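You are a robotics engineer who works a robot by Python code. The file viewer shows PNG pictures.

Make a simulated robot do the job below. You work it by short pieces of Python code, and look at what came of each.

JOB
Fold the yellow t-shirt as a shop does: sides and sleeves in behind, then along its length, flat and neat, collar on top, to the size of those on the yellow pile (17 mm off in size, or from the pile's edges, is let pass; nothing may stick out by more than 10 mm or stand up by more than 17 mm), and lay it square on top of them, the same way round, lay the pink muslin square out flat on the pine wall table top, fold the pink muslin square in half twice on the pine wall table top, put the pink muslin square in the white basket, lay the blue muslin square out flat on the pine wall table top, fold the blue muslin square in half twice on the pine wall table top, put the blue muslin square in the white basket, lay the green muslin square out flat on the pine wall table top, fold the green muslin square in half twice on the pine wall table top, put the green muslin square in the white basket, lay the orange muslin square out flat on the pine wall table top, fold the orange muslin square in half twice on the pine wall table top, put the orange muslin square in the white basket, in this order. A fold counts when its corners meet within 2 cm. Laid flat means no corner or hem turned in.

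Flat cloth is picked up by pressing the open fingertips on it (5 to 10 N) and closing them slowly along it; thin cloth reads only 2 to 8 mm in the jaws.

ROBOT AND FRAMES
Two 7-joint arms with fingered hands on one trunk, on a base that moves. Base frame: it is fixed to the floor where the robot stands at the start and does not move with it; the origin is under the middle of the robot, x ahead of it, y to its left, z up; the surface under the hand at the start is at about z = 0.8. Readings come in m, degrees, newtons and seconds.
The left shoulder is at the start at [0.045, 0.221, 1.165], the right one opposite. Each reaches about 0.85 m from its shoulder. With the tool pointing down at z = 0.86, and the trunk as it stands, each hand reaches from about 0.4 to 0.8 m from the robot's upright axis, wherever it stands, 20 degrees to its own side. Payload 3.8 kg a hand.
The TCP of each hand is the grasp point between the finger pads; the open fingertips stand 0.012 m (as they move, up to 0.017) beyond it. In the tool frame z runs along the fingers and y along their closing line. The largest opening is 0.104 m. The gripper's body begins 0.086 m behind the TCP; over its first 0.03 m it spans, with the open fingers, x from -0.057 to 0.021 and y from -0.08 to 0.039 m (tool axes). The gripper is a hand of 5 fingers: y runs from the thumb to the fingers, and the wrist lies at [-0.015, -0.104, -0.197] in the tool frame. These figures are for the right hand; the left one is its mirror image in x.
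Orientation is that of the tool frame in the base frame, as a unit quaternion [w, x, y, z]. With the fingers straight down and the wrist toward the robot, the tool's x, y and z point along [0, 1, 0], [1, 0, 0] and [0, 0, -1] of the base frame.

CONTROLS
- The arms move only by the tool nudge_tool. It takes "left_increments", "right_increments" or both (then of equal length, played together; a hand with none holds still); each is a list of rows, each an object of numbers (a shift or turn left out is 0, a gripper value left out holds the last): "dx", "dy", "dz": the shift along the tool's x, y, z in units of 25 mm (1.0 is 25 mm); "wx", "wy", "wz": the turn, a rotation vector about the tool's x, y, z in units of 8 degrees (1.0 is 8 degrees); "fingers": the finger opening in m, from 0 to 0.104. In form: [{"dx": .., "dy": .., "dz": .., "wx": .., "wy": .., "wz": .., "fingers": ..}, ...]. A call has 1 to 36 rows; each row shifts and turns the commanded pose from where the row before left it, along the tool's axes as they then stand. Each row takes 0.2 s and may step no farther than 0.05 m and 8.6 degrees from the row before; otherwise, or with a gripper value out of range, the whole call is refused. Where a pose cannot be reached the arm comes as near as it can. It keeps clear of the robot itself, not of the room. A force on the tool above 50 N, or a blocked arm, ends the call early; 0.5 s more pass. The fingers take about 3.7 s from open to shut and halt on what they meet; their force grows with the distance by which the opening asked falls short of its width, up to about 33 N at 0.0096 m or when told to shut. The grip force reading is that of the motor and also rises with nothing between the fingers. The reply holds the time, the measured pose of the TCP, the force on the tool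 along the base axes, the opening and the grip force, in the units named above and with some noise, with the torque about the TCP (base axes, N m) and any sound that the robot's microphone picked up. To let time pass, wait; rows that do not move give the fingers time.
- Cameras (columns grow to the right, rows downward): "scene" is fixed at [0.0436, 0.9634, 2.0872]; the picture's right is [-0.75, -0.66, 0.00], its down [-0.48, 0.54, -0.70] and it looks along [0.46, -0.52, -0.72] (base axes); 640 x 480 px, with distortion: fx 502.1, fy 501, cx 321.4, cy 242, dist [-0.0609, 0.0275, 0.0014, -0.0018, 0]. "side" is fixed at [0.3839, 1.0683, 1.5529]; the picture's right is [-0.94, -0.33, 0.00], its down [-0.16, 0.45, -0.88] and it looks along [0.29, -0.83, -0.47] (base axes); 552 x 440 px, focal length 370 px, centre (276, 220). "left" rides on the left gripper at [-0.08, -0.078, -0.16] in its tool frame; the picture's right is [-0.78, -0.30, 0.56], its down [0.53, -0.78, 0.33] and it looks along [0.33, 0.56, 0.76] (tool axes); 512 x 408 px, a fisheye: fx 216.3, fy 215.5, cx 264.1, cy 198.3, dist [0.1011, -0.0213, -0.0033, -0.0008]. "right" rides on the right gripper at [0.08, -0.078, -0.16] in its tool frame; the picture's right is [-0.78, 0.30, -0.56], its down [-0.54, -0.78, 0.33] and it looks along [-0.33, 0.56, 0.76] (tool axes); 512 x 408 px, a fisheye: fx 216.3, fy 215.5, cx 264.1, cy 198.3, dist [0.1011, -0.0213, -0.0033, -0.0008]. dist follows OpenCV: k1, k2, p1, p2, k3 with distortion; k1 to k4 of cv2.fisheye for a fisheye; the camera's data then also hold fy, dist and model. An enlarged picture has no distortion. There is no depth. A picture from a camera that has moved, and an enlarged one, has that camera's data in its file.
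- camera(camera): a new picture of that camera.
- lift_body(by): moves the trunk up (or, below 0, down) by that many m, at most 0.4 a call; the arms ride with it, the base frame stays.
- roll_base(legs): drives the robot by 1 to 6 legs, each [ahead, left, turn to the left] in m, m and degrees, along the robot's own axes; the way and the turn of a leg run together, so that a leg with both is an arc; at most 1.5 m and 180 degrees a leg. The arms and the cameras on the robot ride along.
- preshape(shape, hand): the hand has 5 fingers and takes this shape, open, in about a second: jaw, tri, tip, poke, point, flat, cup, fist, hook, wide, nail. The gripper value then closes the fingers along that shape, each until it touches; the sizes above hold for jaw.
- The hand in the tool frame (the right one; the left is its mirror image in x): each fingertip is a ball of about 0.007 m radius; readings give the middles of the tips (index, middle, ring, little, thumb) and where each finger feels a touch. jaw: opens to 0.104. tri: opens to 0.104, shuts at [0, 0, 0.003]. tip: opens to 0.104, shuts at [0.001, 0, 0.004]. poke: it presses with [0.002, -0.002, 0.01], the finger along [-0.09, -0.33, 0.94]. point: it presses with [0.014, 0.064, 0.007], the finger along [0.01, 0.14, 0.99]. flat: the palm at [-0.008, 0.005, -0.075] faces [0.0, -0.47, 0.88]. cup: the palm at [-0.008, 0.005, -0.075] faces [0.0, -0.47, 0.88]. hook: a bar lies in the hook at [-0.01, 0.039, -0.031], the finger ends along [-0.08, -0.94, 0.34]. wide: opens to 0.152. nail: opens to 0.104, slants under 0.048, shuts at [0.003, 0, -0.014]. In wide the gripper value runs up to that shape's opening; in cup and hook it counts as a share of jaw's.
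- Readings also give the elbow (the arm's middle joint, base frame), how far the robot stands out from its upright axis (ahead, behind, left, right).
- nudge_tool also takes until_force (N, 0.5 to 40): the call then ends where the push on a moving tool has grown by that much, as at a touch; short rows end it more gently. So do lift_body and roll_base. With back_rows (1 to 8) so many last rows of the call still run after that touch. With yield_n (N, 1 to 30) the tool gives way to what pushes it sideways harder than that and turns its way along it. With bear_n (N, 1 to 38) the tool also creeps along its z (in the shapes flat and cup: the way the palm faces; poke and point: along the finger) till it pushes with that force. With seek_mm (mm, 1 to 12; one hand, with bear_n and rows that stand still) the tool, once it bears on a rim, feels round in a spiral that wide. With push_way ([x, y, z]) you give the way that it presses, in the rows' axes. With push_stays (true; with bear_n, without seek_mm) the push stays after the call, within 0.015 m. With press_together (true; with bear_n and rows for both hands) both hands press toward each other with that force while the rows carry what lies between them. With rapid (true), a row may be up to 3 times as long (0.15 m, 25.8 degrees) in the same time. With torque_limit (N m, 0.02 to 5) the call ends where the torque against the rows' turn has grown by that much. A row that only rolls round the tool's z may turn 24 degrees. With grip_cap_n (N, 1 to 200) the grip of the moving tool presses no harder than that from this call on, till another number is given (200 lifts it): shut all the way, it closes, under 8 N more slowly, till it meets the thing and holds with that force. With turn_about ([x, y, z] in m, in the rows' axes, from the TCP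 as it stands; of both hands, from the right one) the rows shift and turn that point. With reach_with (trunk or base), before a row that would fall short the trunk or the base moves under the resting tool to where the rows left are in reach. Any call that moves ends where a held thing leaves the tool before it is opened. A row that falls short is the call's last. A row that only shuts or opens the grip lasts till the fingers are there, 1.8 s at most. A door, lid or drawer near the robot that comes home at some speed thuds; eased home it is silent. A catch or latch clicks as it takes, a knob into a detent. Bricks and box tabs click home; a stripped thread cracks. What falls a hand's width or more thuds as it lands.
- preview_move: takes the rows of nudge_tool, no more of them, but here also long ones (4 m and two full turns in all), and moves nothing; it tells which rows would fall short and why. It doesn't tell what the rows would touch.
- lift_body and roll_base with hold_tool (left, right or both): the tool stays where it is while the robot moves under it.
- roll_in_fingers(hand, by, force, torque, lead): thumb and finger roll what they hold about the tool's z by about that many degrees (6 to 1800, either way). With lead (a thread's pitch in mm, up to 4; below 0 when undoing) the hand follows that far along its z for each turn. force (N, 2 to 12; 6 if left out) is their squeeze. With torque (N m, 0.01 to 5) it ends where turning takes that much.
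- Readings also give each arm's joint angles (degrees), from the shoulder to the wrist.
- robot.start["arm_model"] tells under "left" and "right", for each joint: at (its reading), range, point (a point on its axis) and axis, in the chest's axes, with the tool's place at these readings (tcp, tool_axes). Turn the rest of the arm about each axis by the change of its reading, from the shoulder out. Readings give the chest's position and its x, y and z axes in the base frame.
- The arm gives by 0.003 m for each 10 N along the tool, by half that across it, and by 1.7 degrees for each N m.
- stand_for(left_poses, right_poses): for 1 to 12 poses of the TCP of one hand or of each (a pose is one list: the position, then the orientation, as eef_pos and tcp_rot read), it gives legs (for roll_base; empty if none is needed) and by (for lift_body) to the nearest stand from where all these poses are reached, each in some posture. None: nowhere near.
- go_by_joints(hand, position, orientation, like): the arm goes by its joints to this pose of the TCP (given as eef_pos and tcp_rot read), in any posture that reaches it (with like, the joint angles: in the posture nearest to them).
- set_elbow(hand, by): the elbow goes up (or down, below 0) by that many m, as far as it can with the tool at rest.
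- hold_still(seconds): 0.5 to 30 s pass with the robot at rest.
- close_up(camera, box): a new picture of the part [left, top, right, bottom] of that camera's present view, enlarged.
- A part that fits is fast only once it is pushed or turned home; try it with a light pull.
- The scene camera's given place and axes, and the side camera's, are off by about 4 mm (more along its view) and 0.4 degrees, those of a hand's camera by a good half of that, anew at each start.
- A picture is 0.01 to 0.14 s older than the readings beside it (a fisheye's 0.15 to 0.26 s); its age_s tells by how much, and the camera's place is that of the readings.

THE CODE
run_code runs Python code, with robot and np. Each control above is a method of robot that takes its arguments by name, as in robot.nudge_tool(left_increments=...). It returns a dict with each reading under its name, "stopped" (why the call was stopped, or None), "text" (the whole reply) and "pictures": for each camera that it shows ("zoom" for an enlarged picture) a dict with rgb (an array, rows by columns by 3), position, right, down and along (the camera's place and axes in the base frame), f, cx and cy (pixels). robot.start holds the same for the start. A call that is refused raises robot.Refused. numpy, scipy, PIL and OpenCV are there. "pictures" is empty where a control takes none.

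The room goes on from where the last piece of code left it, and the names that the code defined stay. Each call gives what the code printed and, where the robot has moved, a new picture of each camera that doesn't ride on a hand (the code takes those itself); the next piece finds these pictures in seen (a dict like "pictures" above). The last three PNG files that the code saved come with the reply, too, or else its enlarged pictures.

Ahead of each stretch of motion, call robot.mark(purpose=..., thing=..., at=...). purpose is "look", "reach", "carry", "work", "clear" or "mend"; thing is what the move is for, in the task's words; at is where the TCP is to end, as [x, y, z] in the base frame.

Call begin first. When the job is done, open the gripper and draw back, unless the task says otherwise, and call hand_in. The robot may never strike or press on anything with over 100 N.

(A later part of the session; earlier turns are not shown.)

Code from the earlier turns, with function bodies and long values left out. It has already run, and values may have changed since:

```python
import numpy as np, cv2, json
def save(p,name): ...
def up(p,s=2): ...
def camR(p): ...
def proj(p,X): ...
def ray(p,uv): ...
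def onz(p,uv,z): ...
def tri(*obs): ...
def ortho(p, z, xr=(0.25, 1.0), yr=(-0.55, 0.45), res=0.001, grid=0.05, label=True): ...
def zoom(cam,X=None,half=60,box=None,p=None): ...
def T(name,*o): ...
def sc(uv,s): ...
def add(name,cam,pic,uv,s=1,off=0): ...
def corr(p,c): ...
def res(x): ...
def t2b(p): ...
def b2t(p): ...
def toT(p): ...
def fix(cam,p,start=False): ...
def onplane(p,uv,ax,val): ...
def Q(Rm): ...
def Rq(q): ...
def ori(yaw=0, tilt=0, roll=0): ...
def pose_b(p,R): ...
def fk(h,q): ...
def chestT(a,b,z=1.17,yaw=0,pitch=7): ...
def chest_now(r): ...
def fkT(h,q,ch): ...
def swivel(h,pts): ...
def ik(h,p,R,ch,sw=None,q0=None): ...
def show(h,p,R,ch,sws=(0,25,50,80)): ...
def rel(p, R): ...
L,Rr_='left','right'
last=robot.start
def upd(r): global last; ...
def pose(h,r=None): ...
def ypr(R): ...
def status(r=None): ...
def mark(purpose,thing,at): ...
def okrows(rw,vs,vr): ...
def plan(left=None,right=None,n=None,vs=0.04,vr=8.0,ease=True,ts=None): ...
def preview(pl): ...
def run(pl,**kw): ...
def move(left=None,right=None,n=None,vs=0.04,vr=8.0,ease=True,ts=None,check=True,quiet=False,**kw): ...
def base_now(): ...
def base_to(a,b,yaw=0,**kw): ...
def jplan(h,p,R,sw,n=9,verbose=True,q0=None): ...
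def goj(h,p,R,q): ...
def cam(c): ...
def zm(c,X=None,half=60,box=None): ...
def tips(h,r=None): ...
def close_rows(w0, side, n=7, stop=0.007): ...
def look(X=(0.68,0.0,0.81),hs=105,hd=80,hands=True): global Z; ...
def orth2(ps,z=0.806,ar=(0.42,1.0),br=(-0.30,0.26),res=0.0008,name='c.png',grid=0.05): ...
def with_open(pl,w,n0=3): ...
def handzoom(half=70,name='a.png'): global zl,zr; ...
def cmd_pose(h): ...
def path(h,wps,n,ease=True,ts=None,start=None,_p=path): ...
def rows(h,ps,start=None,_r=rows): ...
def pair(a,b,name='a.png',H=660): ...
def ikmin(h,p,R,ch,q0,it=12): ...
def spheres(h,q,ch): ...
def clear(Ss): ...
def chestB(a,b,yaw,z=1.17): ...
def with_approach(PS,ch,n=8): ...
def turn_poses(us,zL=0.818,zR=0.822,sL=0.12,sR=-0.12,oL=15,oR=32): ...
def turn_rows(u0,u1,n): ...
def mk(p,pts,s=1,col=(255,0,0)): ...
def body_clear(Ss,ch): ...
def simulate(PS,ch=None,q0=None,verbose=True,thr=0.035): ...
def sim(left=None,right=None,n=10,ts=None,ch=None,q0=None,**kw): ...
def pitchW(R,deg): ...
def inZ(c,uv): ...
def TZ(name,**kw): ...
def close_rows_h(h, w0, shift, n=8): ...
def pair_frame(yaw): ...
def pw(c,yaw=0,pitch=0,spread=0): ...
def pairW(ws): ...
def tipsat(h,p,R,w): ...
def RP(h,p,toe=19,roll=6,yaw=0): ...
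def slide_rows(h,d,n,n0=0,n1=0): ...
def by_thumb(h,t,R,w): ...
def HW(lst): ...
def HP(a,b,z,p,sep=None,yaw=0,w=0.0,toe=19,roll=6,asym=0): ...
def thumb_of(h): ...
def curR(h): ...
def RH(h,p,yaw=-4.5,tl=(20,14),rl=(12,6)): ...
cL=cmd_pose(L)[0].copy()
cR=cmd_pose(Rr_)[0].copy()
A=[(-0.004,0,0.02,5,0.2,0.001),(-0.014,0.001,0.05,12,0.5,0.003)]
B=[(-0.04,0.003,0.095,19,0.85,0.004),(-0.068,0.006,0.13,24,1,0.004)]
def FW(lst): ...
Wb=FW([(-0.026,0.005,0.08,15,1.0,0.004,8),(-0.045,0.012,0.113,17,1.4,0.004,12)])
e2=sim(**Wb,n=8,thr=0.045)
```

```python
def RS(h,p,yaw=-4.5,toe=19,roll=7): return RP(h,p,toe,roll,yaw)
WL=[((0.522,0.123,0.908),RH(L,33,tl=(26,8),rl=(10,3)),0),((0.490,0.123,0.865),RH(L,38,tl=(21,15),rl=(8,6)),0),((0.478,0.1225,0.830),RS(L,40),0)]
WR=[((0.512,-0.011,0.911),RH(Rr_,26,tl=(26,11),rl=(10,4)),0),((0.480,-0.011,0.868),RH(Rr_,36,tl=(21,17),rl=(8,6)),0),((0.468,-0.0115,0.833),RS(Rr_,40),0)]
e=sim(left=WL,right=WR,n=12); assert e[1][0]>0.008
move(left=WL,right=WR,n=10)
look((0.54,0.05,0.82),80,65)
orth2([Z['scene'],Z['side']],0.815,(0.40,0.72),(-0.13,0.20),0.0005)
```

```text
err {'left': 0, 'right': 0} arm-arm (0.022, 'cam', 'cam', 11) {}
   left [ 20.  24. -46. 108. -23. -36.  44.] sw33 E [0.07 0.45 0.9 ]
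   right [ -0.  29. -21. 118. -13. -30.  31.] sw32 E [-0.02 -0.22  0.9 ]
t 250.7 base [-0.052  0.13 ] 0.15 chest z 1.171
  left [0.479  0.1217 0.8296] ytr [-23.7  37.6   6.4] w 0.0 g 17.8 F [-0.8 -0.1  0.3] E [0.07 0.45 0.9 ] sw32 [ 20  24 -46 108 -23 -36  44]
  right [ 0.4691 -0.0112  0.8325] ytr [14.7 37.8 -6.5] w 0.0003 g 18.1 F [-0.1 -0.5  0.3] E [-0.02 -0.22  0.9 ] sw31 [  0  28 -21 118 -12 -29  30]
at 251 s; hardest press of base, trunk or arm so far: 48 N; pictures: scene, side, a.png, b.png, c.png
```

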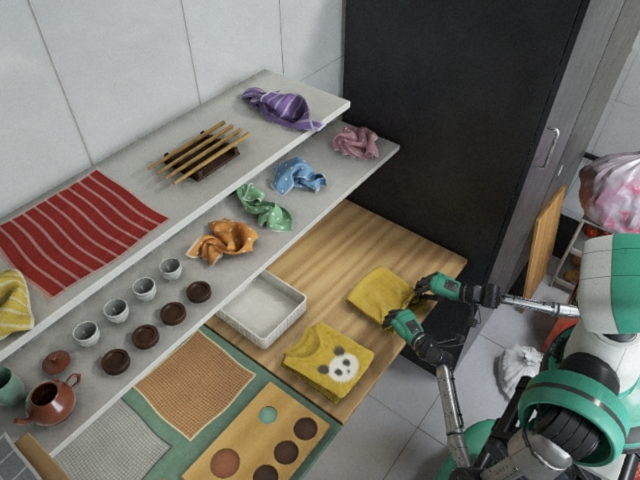

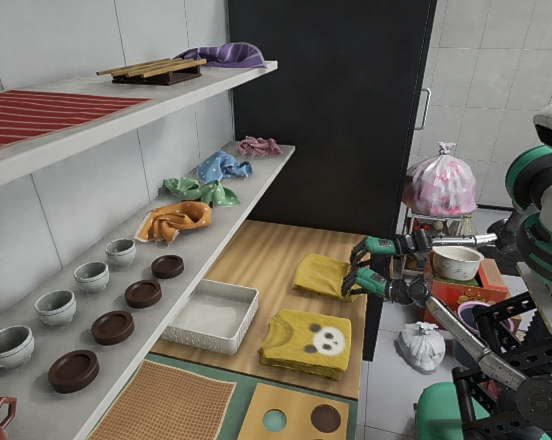

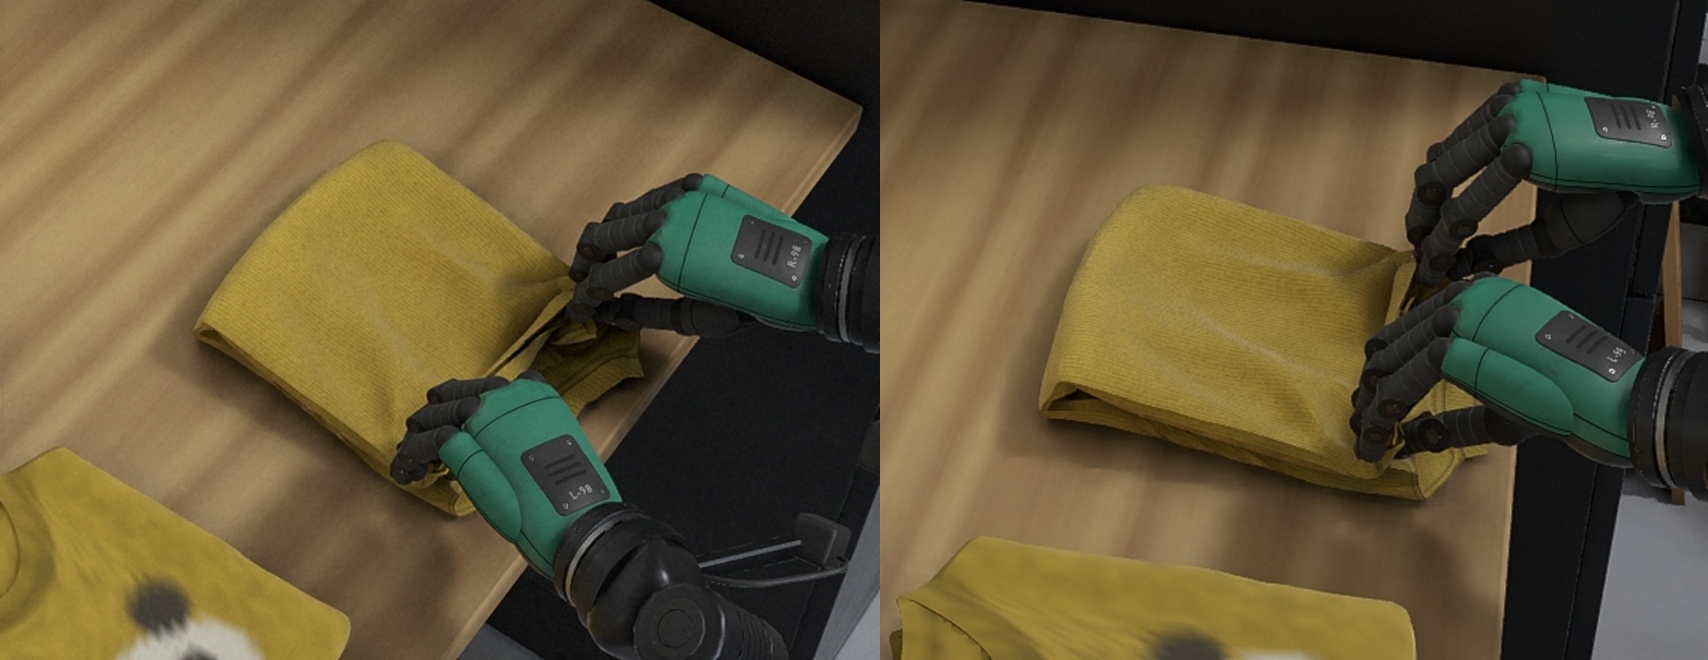

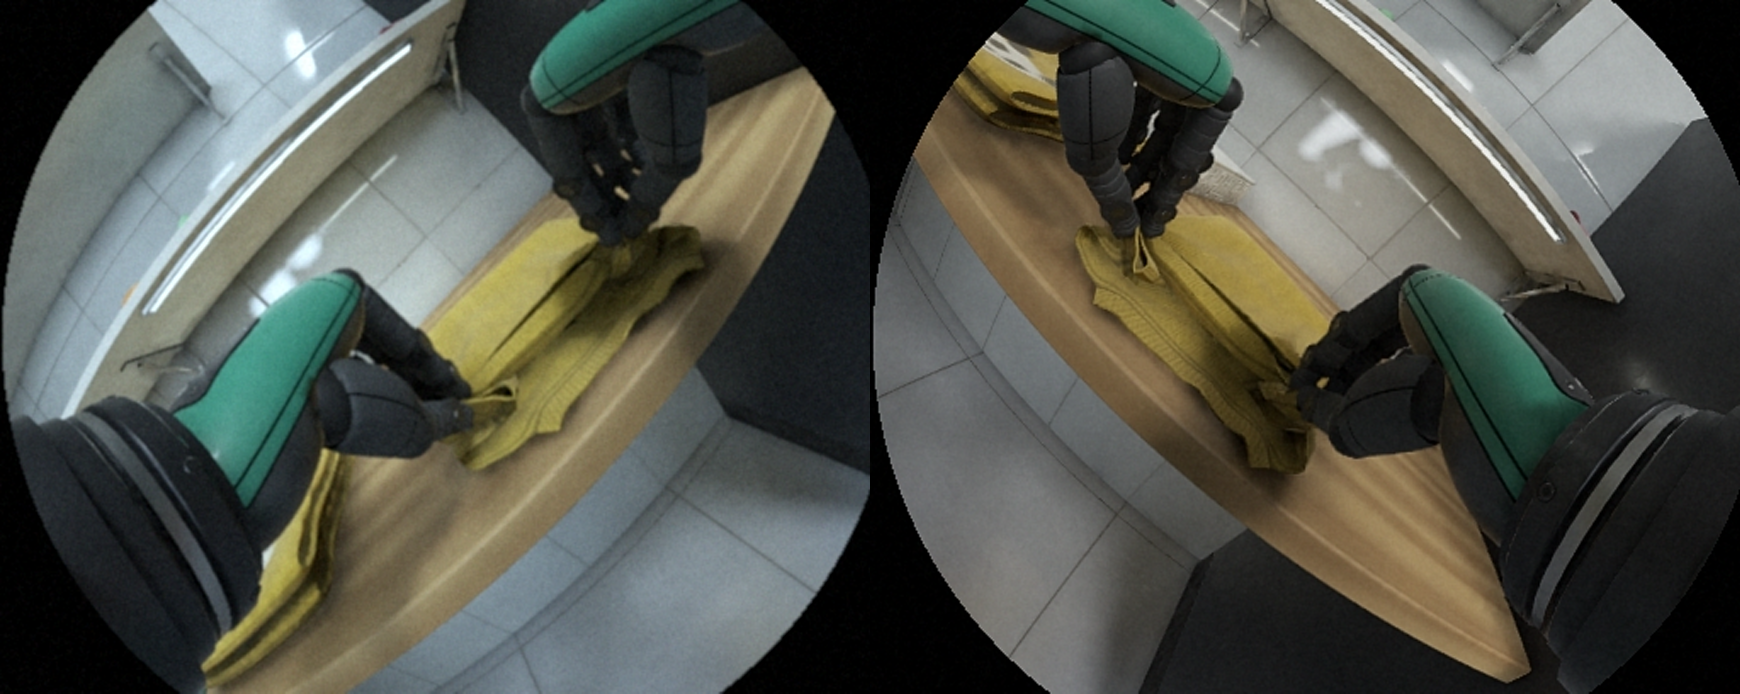

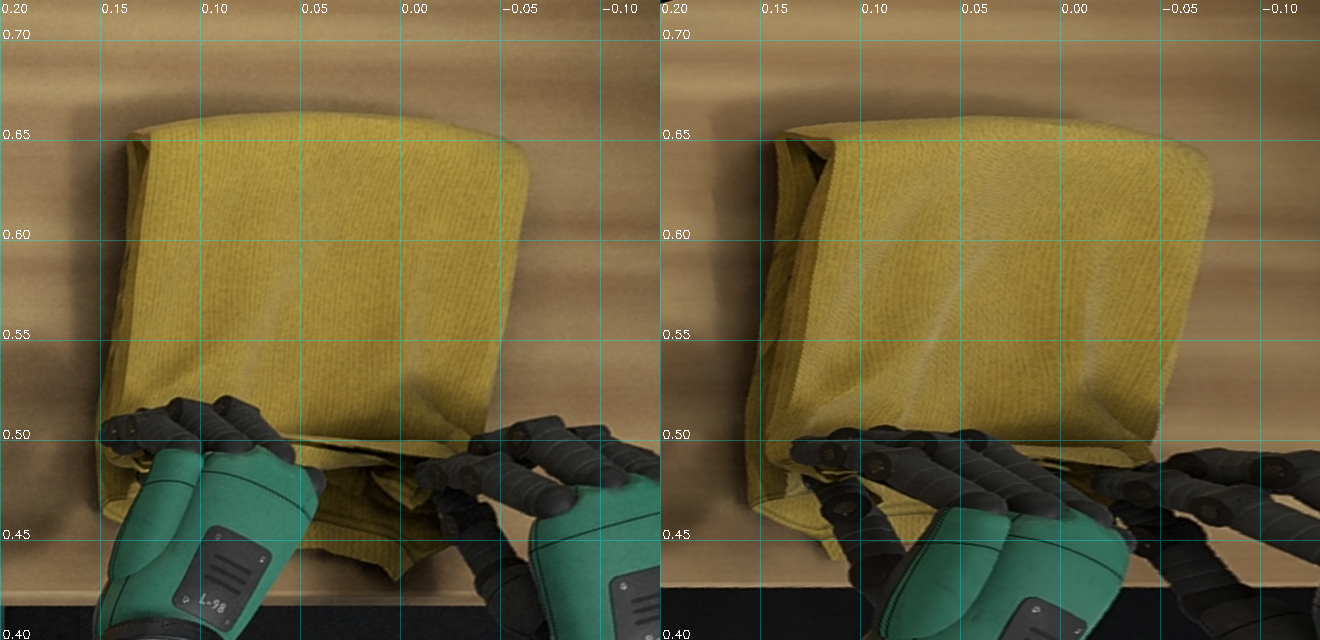

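```python
move(left=[((0.466,0.1235,0.828),RS(L,38),0)],right=[((0.456,-0.0105,0.831),RS(Rr_,38),0)],n=3,quiet=True)
W={}
for h in(L,Rr_):
    p,R=cmd_pose(h); t=p+R@np.array([0,-0.009,0.002])
    W[h]=[by_thumb(h,t+[-0.014,0.004*(1 if h==L else -1),0.002],RS(h,34),0.022),by_thumb(h,t+[-0.04,0.010*(1 if h==L else -1),0.004],RS(h,34),0.05)]
e=sim(**W,n=6)
move(**W,n=10,ease=False)
look((0.52,0.05,0.82),75,60)
orth2([Z['scene'],Z['side']],0.815,(0.40,0.72),(-0.13,0.20),0.0005)
```

```text
err {'left': 0, 'right': 0.0001} arm-arm (0.022, 'cam', 'cam', 0) {}
   left [ 20.  28. -48. 116. -14. -46.  41.] sw35 E [0.07 0.47 0.91]
   right [ -3.  34. -20. 127.  -5. -39.  30.] sw36 E [-0.02 -0.25  0.92]
t 254.1 base [-0.052  0.13 ] 0.15 chest z 1.171
  left [0.4447 0.1248 0.8444] ytr [-23.9  32.1   4.5] w 0.0483 g 0.1 F [-0.9 -0.2  0.1] E [0.07 0.46 0.91] sw34 [ 19  27 -47 117 -15 -46  41]
  right [ 0.436  -0.0146  0.8477] ytr [15.  32.2 -4.5] w 0.0483 g 0.1 F [ 0.2 -0.6  0. ] E [-0.02 -0.24  0.92] sw35 [ -3  33 -20 126  -5 -39  30]
at 254 s; hardest press of base, trunk or arm so far: 48 N; pictures: scene, side, a.png, b.png, c.png
```

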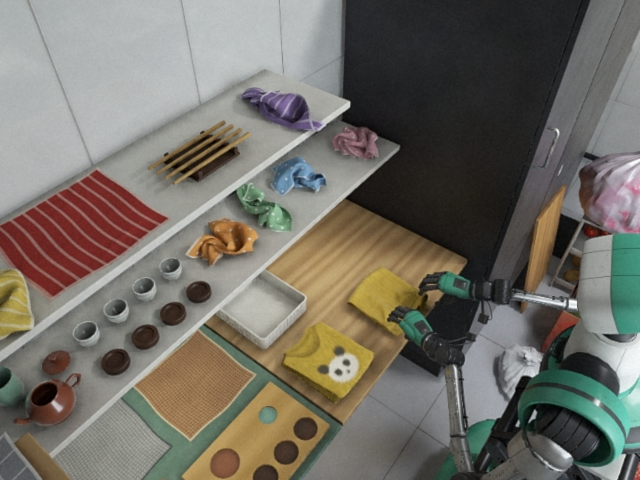

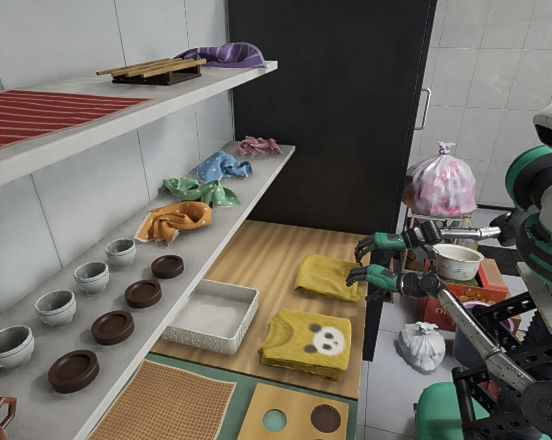

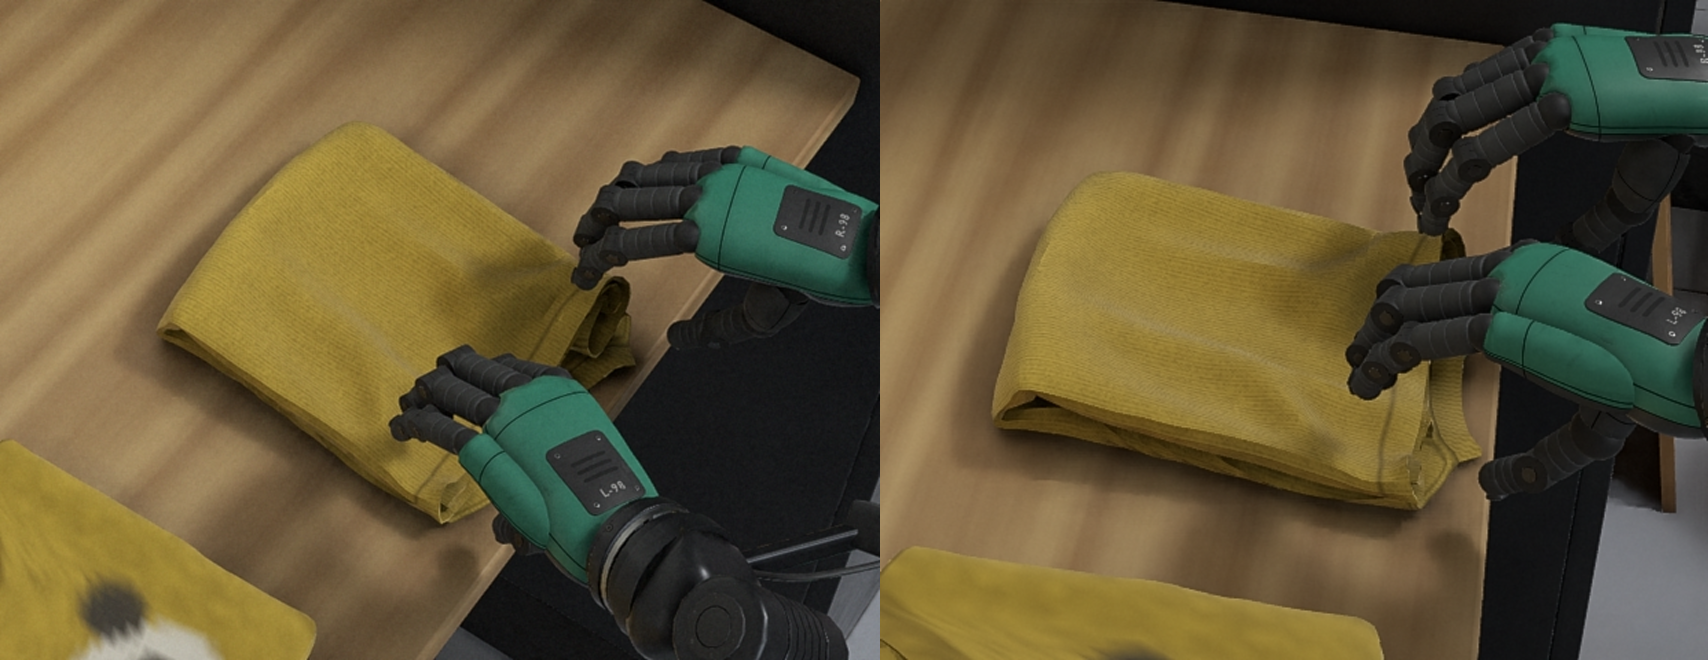

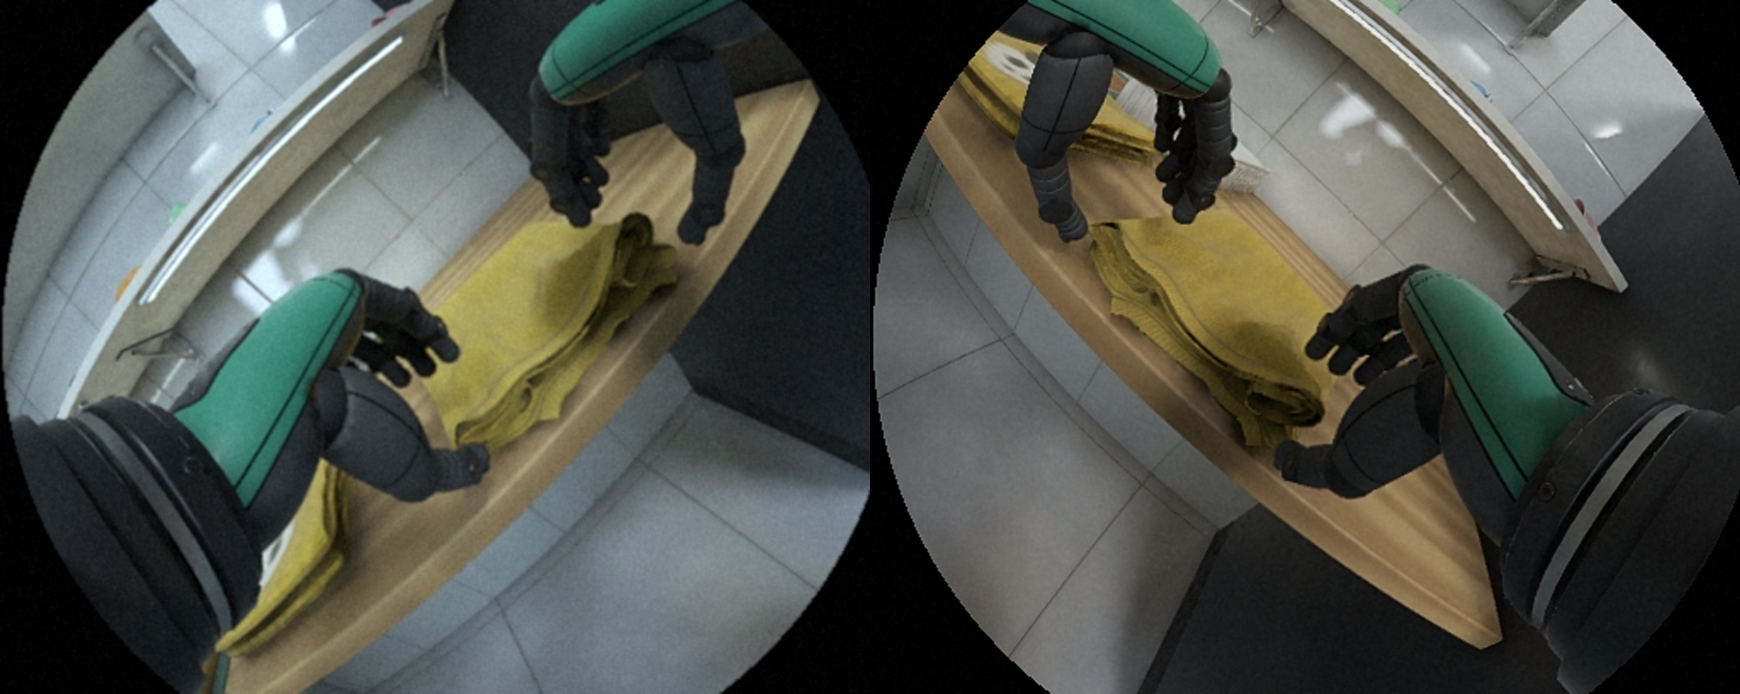

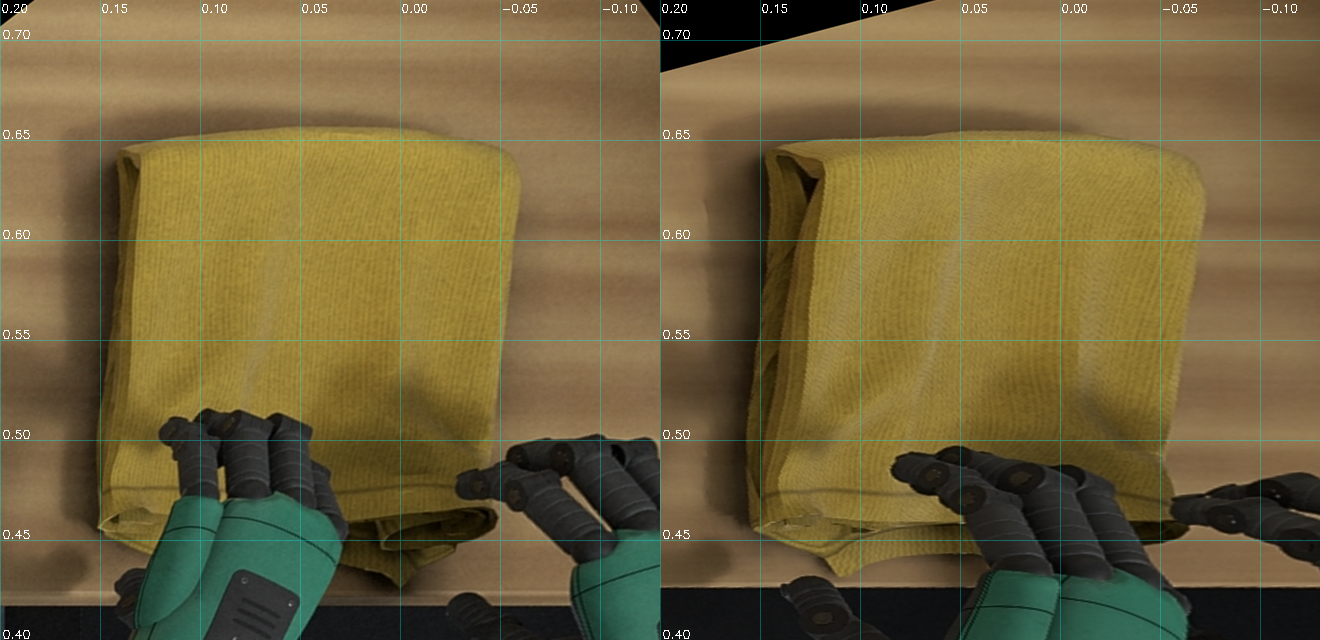

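```python
zl=zm('left',(0.455,0.055,0.815),85); zr=zm('right',(0.455,0.055,0.815),85)
save(np.hstack([up(zl,1.7),up(zr,1.7)]),'a.png')
zs=zm('scene',(0.46,0.05,0.815),38); zd=zm('side',(0.46,0.08,0.815),30)
save(np.hstack([cv2.resize(zs['rgb'],(880,660),interpolation=cv2.INTER_CUBIC),cv2.resize(zd['rgb'],(828,660),interpolation=cv2.INTER_CUBIC)]),'b.png')
```

```text
at 254 s; hardest press of base, trunk or arm so far: 48 N; pictures: a.png, b.png
```

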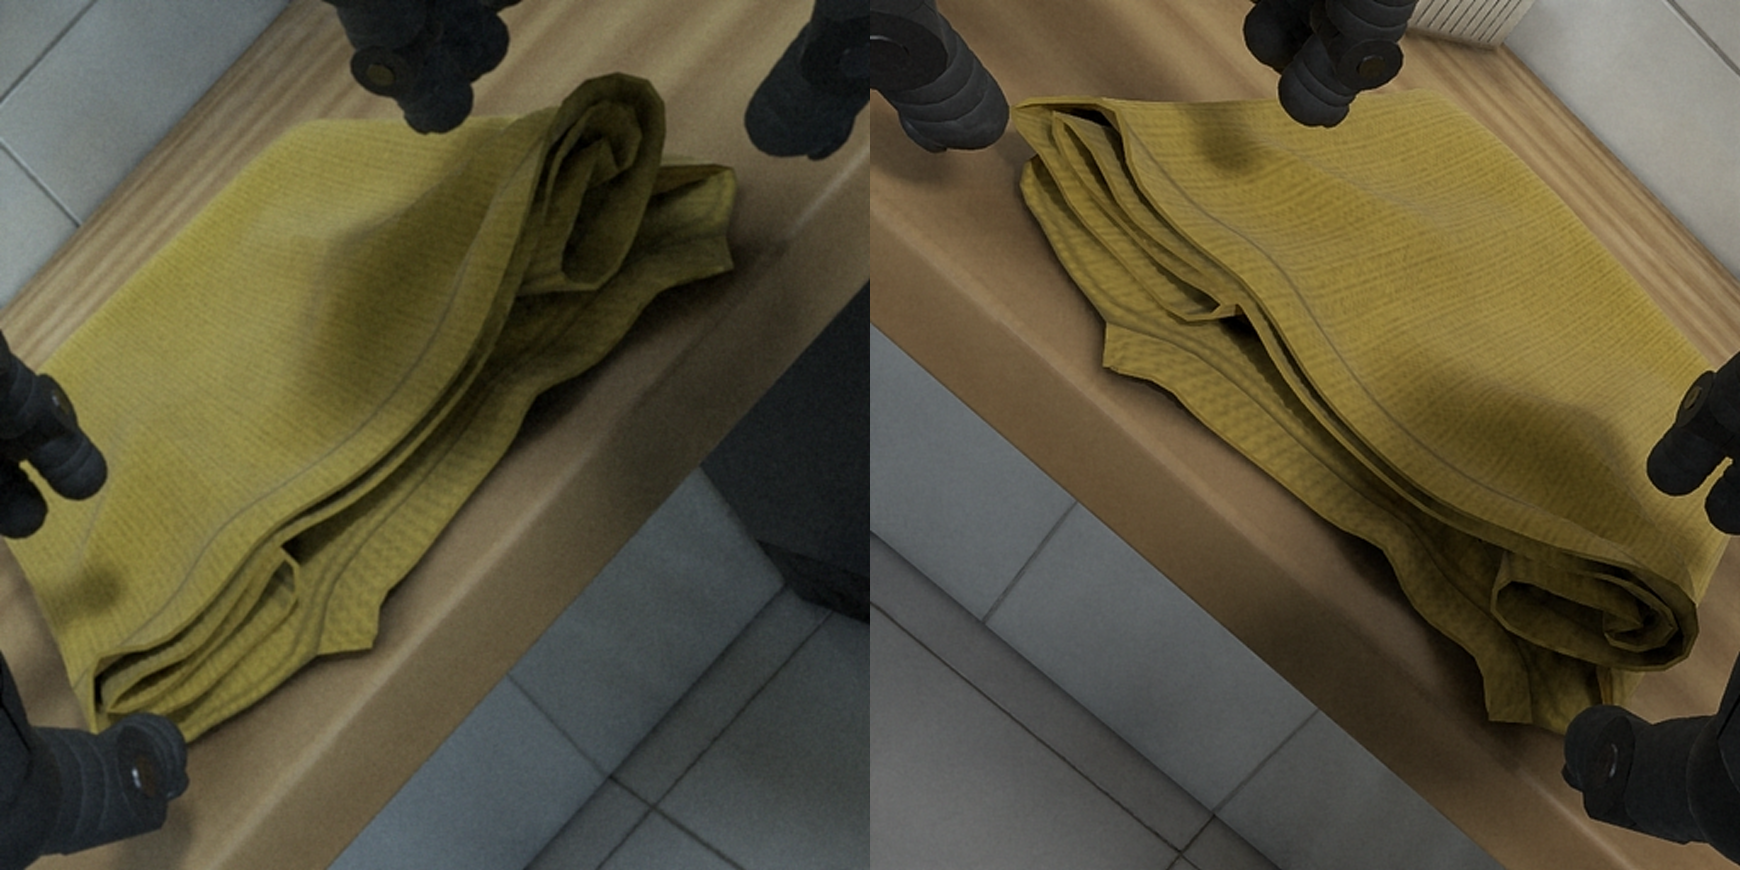

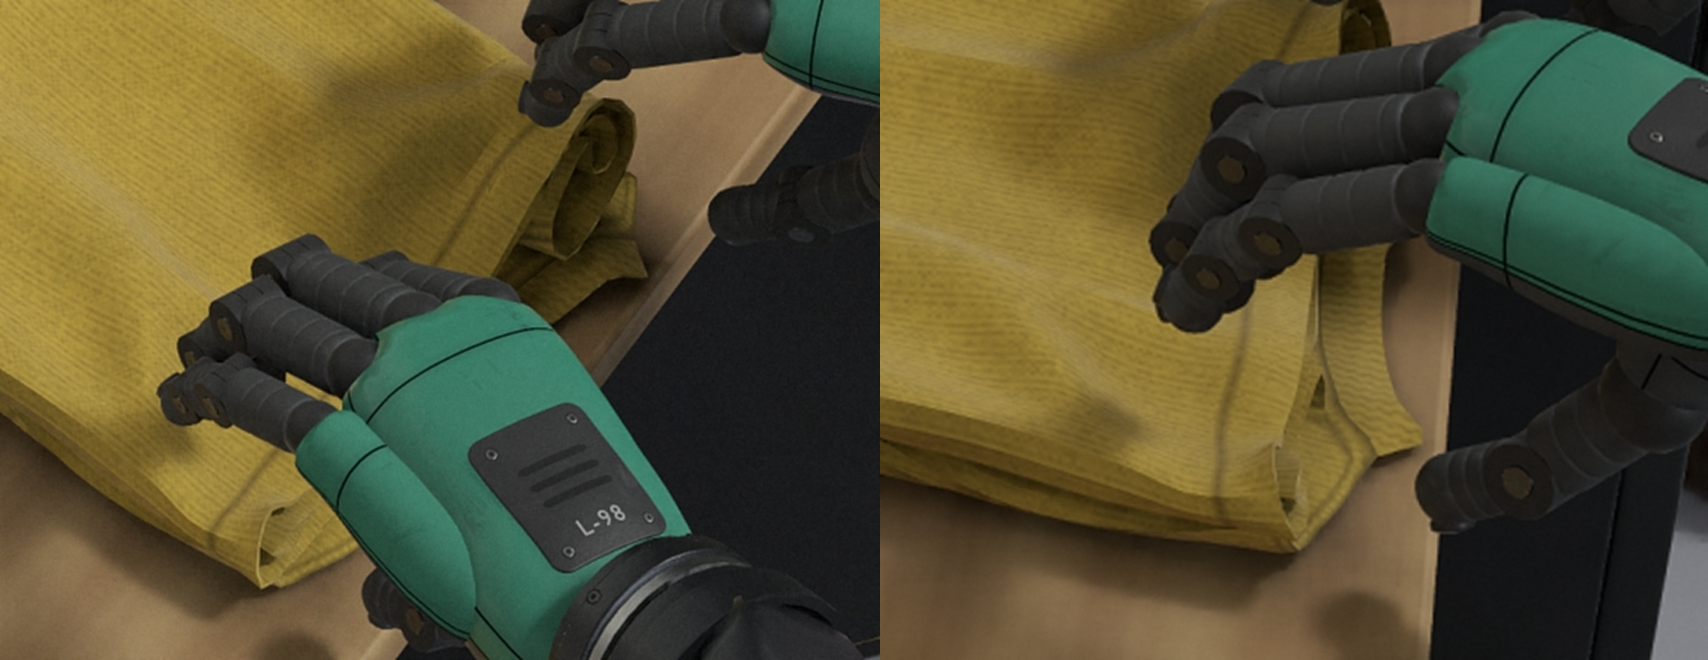

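```python
def by_fingers(h,F,R,w): return (np.array(F)-R@np.array([0,0.007+w/2,0.004]),R,w)
Z['left'],Z['right']=zl,zr
def uz(c,uv): return (zl,sc(uv,1.7)) if c=='l' else (zr,sc((uv[0]-870,uv[1]),1.7))
T('colL',uz('l',(372,648)),uz('r',(1104,366))); T('colR',uz('l',(732,269)),uz('r',(1490,721))); T('colbaseL',uz('l',(314,655)),uz('r',(1106,322)))
T('hemR top',uz('l',(640,80)),uz('r',(1695,605))); T('hemflapL',uz('l',(281,545)),uz('r',(1240,304)))
WL=[by_thumb(L,(0.396,0.143,0.802),RS(L,42),0.075),by_thumb(L,(0.404,0.150,0.766),RS(L,48),0.10),by_fingers(L,(0.492,0.110,0.828),RS(L,48),0.10)]
WR=[by_thumb(Rr_,(0.390,-0.026,0.805),RS(Rr_,42),0.075),by_thumb(Rr_,(0.396,-0.03,0.772),RS(Rr_,48),0.10),by_fingers(Rr_,(0.484,-0.008,0.834),RS(Rr_,48),0.10)]
for w in WL: print(w[0].round(3),tipsat(L,*w).tolist())
for w in WR: print(w[0].round(3),tipsat(Rr_,*w).tolist())
e=sim(left=WL,right=WR,n=12)
```

```text
colL [0.417  0.0938 0.8113] [array([-1.8, -1.7]), array([-2.1,  1.5])]
colR [ 0.4174 -0.0051  0.8091] [array([-2.9, -1.9]), array([-2.3,  2.4])]
colbaseL [0.4261 0.1019 0.8124] [array([-1., -1.]), array([-1.2,  0.8])]
hemR top [ 0.4258 -0.0165  0.8503] [array([-10.7, -11.3]), array([-11.3,   9.4])]
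hemflapL [0.4417 0.0898 0.8252] [array([-2.1, -2. ]), array([-2.3,  1.8])]
[0.425 0.126 0.832] [[0.456, 0.103, 0.857], [0.462, 0.119, 0.859], [0.467, 0.134, 0.865], [0.463, 0.151, 0.877], [0.396, 0.143, 0.802]]
[0.438 0.129 0.808] [[0.473, 0.101, 0.844], [0.479, 0.117, 0.847], [0.483, 0.132, 0.853], [0.478, 0.149, 0.865], [0.404, 0.15, 0.766]]
[0.455 0.132 0.791] [[0.49, 0.105, 0.827], [0.496, 0.12, 0.83], [0.5, 0.136, 0.836], [0.495, 0.152, 0.848], [0.421, 0.153, 0.749]]
[ 0.422 -0.014  0.835] [[0.455, 0.004, 0.86], [0.459, -0.012, 0.862], [0.462, -0.029, 0.868], [0.455, -0.044, 0.88], [0.39, -0.026, 0.805]]
[ 0.433 -0.014  0.814] [[0.472, 0.007, 0.85], [0.475, -0.009, 0.853], [0.477, -0.025, 0.859], [0.469, -0.041, 0.871], [0.396, -0.03, 0.772]]
[ 0.444 -0.024  0.797] [[0.483, -0.002, 0.833], [0.487, -0.019, 0.836], [0.488, -0.035, 0.842], [0.48, -0.05, 0.854], [0.407, -0.04, 0.755]]
err {'left': 0.0002, 'right': 0.0001} arm-arm (0.026, 'cam', 'cam', 0) {}
   left [  5.  19. -39. 104. -54. -21.  59.] sw20 E [0.   0.43 0.88]
   right [-12.  18. -13. 113. -29. -10.  32.] sw20 E [-0.08 -0.18  0.89]
at 254 s; hardest press of base, trunk or arm so far: 48 N; pictures: none, as the robot has not moved
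```

```python
mark('work','yellow t-shirt: draw its collar end over the table edge',(0.40,0.055,0.78))
WL[2]=by_fingers(L,(0.490,0.110,0.821),RS(L,48),0.10); WR[2]=by_fingers(Rr_,(0.483,-0.008,0.825),RS(Rr_,48),0.10)
move(left=WL,right=WR,n=12,quiet=True)
run({h+'_increments':[{}]*6 for h in(L,Rr_)},bear_n=3.5,push_way=[0,-0.72,0.69]); status()
print(tips(L)[[0,1,4]].round(3),tips(Rr_)[[0,1,4]].round(3))
print([l for l in last['text'].split('\n') if 'touch' in l.lower()])
```

```text
t 258.6 base [-0.052  0.13 ] 0.15 chest z 1.171
  left [0.4523 0.1328 0.7769] ytr [-22.6  45.1   9.1] w 0.0959 g 0.1 F [-1.1 -0.2  1. ] E [-0.    0.42  0.88] sw18 [  4  17 -37 102 -58 -18  62]
  right [ 0.4424 -0.0242  0.7808] ytr [13.9 45.4 -8.9] w 0.0955 g 0.0 F [ 0.1 -0.3  1.4] E [-0.08 -0.17  0.89] sw18 [-13  16 -12 110 -29  -6  31]
[[0.487 0.105 0.814]
 [0.493 0.121 0.815]
 [0.419 0.153 0.735]] [[ 0.481 -0.002  0.818]
 [ 0.486 -0.019  0.821]
 [ 0.405 -0.04   0.738]]
[]
at 259 s; hardest press of base, trunk or arm so far: 48 N; pictures: scene, side
```

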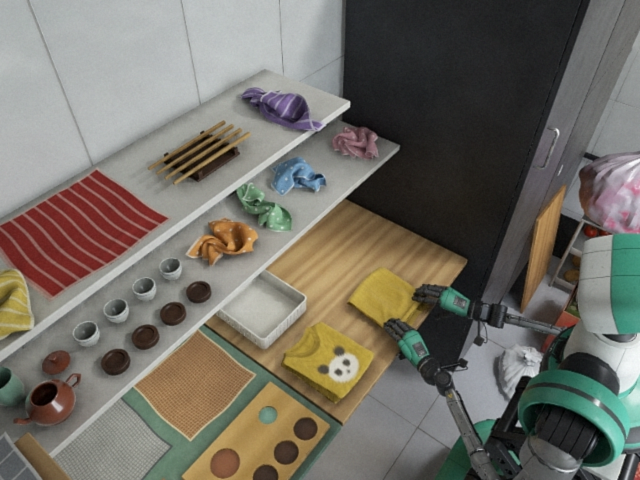

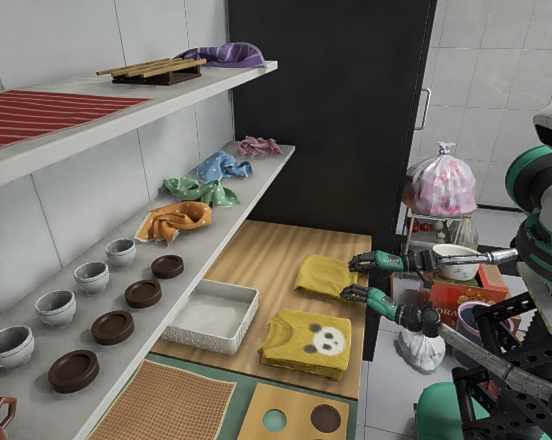

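```python
pL,RL_=cmd_pose(L); pR,RR_=cmd_pose(Rr_)
WL=[(pL+[-0.055,0,0],RP(L,48,19,7,-1.3),0.10)]; WR=[(pR+[-0.0485,0,0],RP(Rr_,48,19,7,-1.3),0.10)]
e=sim(left=WL,right=WR,n=8,thr=0.05)
assert e[2][(Rr_,'body')][0]>-0.01 and e[2][(L,'body')][0]>-0.01
pl=plan(left=WL,right=WR,n=8)
for k in pl: pl[k]=[{}]*3+pl[k]
run(pl,bear_n=3.5,push_way=[0,-0.72,0.69]); status()
print(tips(L)[[0,1,4]].round(3),tips(Rr_)[[0,1,4]].round(3))
look((0.48,0.05,0.81),75,60)
orth2([Z['scene'],Z['side']],0.815,(0.35,0.67),(-0.13,0.20),0.0005)
```

```text
err {'left': 0.0002, 'right': 0.0001} arm-arm (0.045, 'cam', 'cam', 7) {('left', 'body'): (0.021, 'fore', 7)}
   left [ -8.  15. -36. 109. -70. -20.  66.] sw5 E [-0.06  0.41  0.88]
   right [-22.  18. -10. 117. -29.  -2.  31.] sw20 E [-0.12 -0.18  0.91]
t 261.5 base [-0.052  0.13 ] 0.15 chest z 1.171
  left [0.3981 0.1341 0.7736] ytr [-19.5  45.6   9.1] w 0.0963 g 0.0 F [-0.5 -0.3  3.6] E [-0.07  0.4   0.88] sw3 [ -9  13 -34 108 -73 -18  67]
  right [ 0.394  -0.025   0.7796] ytr [16.5 45.7 -9.3] w 0.0963 g 0.0 F [ 1.  -0.5  3.1] E [-0.12 -0.18  0.91] sw19 [-22  18 -10 116 -30  -2  30]
[[0.434 0.109 0.812]
 [0.44  0.124 0.812]
 [0.364 0.153 0.731]] [[ 0.431 -0.001  0.817]
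 [ 0.436 -0.017  0.819]
 [ 0.358 -0.042  0.737]]
at 262 s; hardest press of base, trunk or arm so far: 48 N; pictures: scene, side, a.png, b.png, c.png
```

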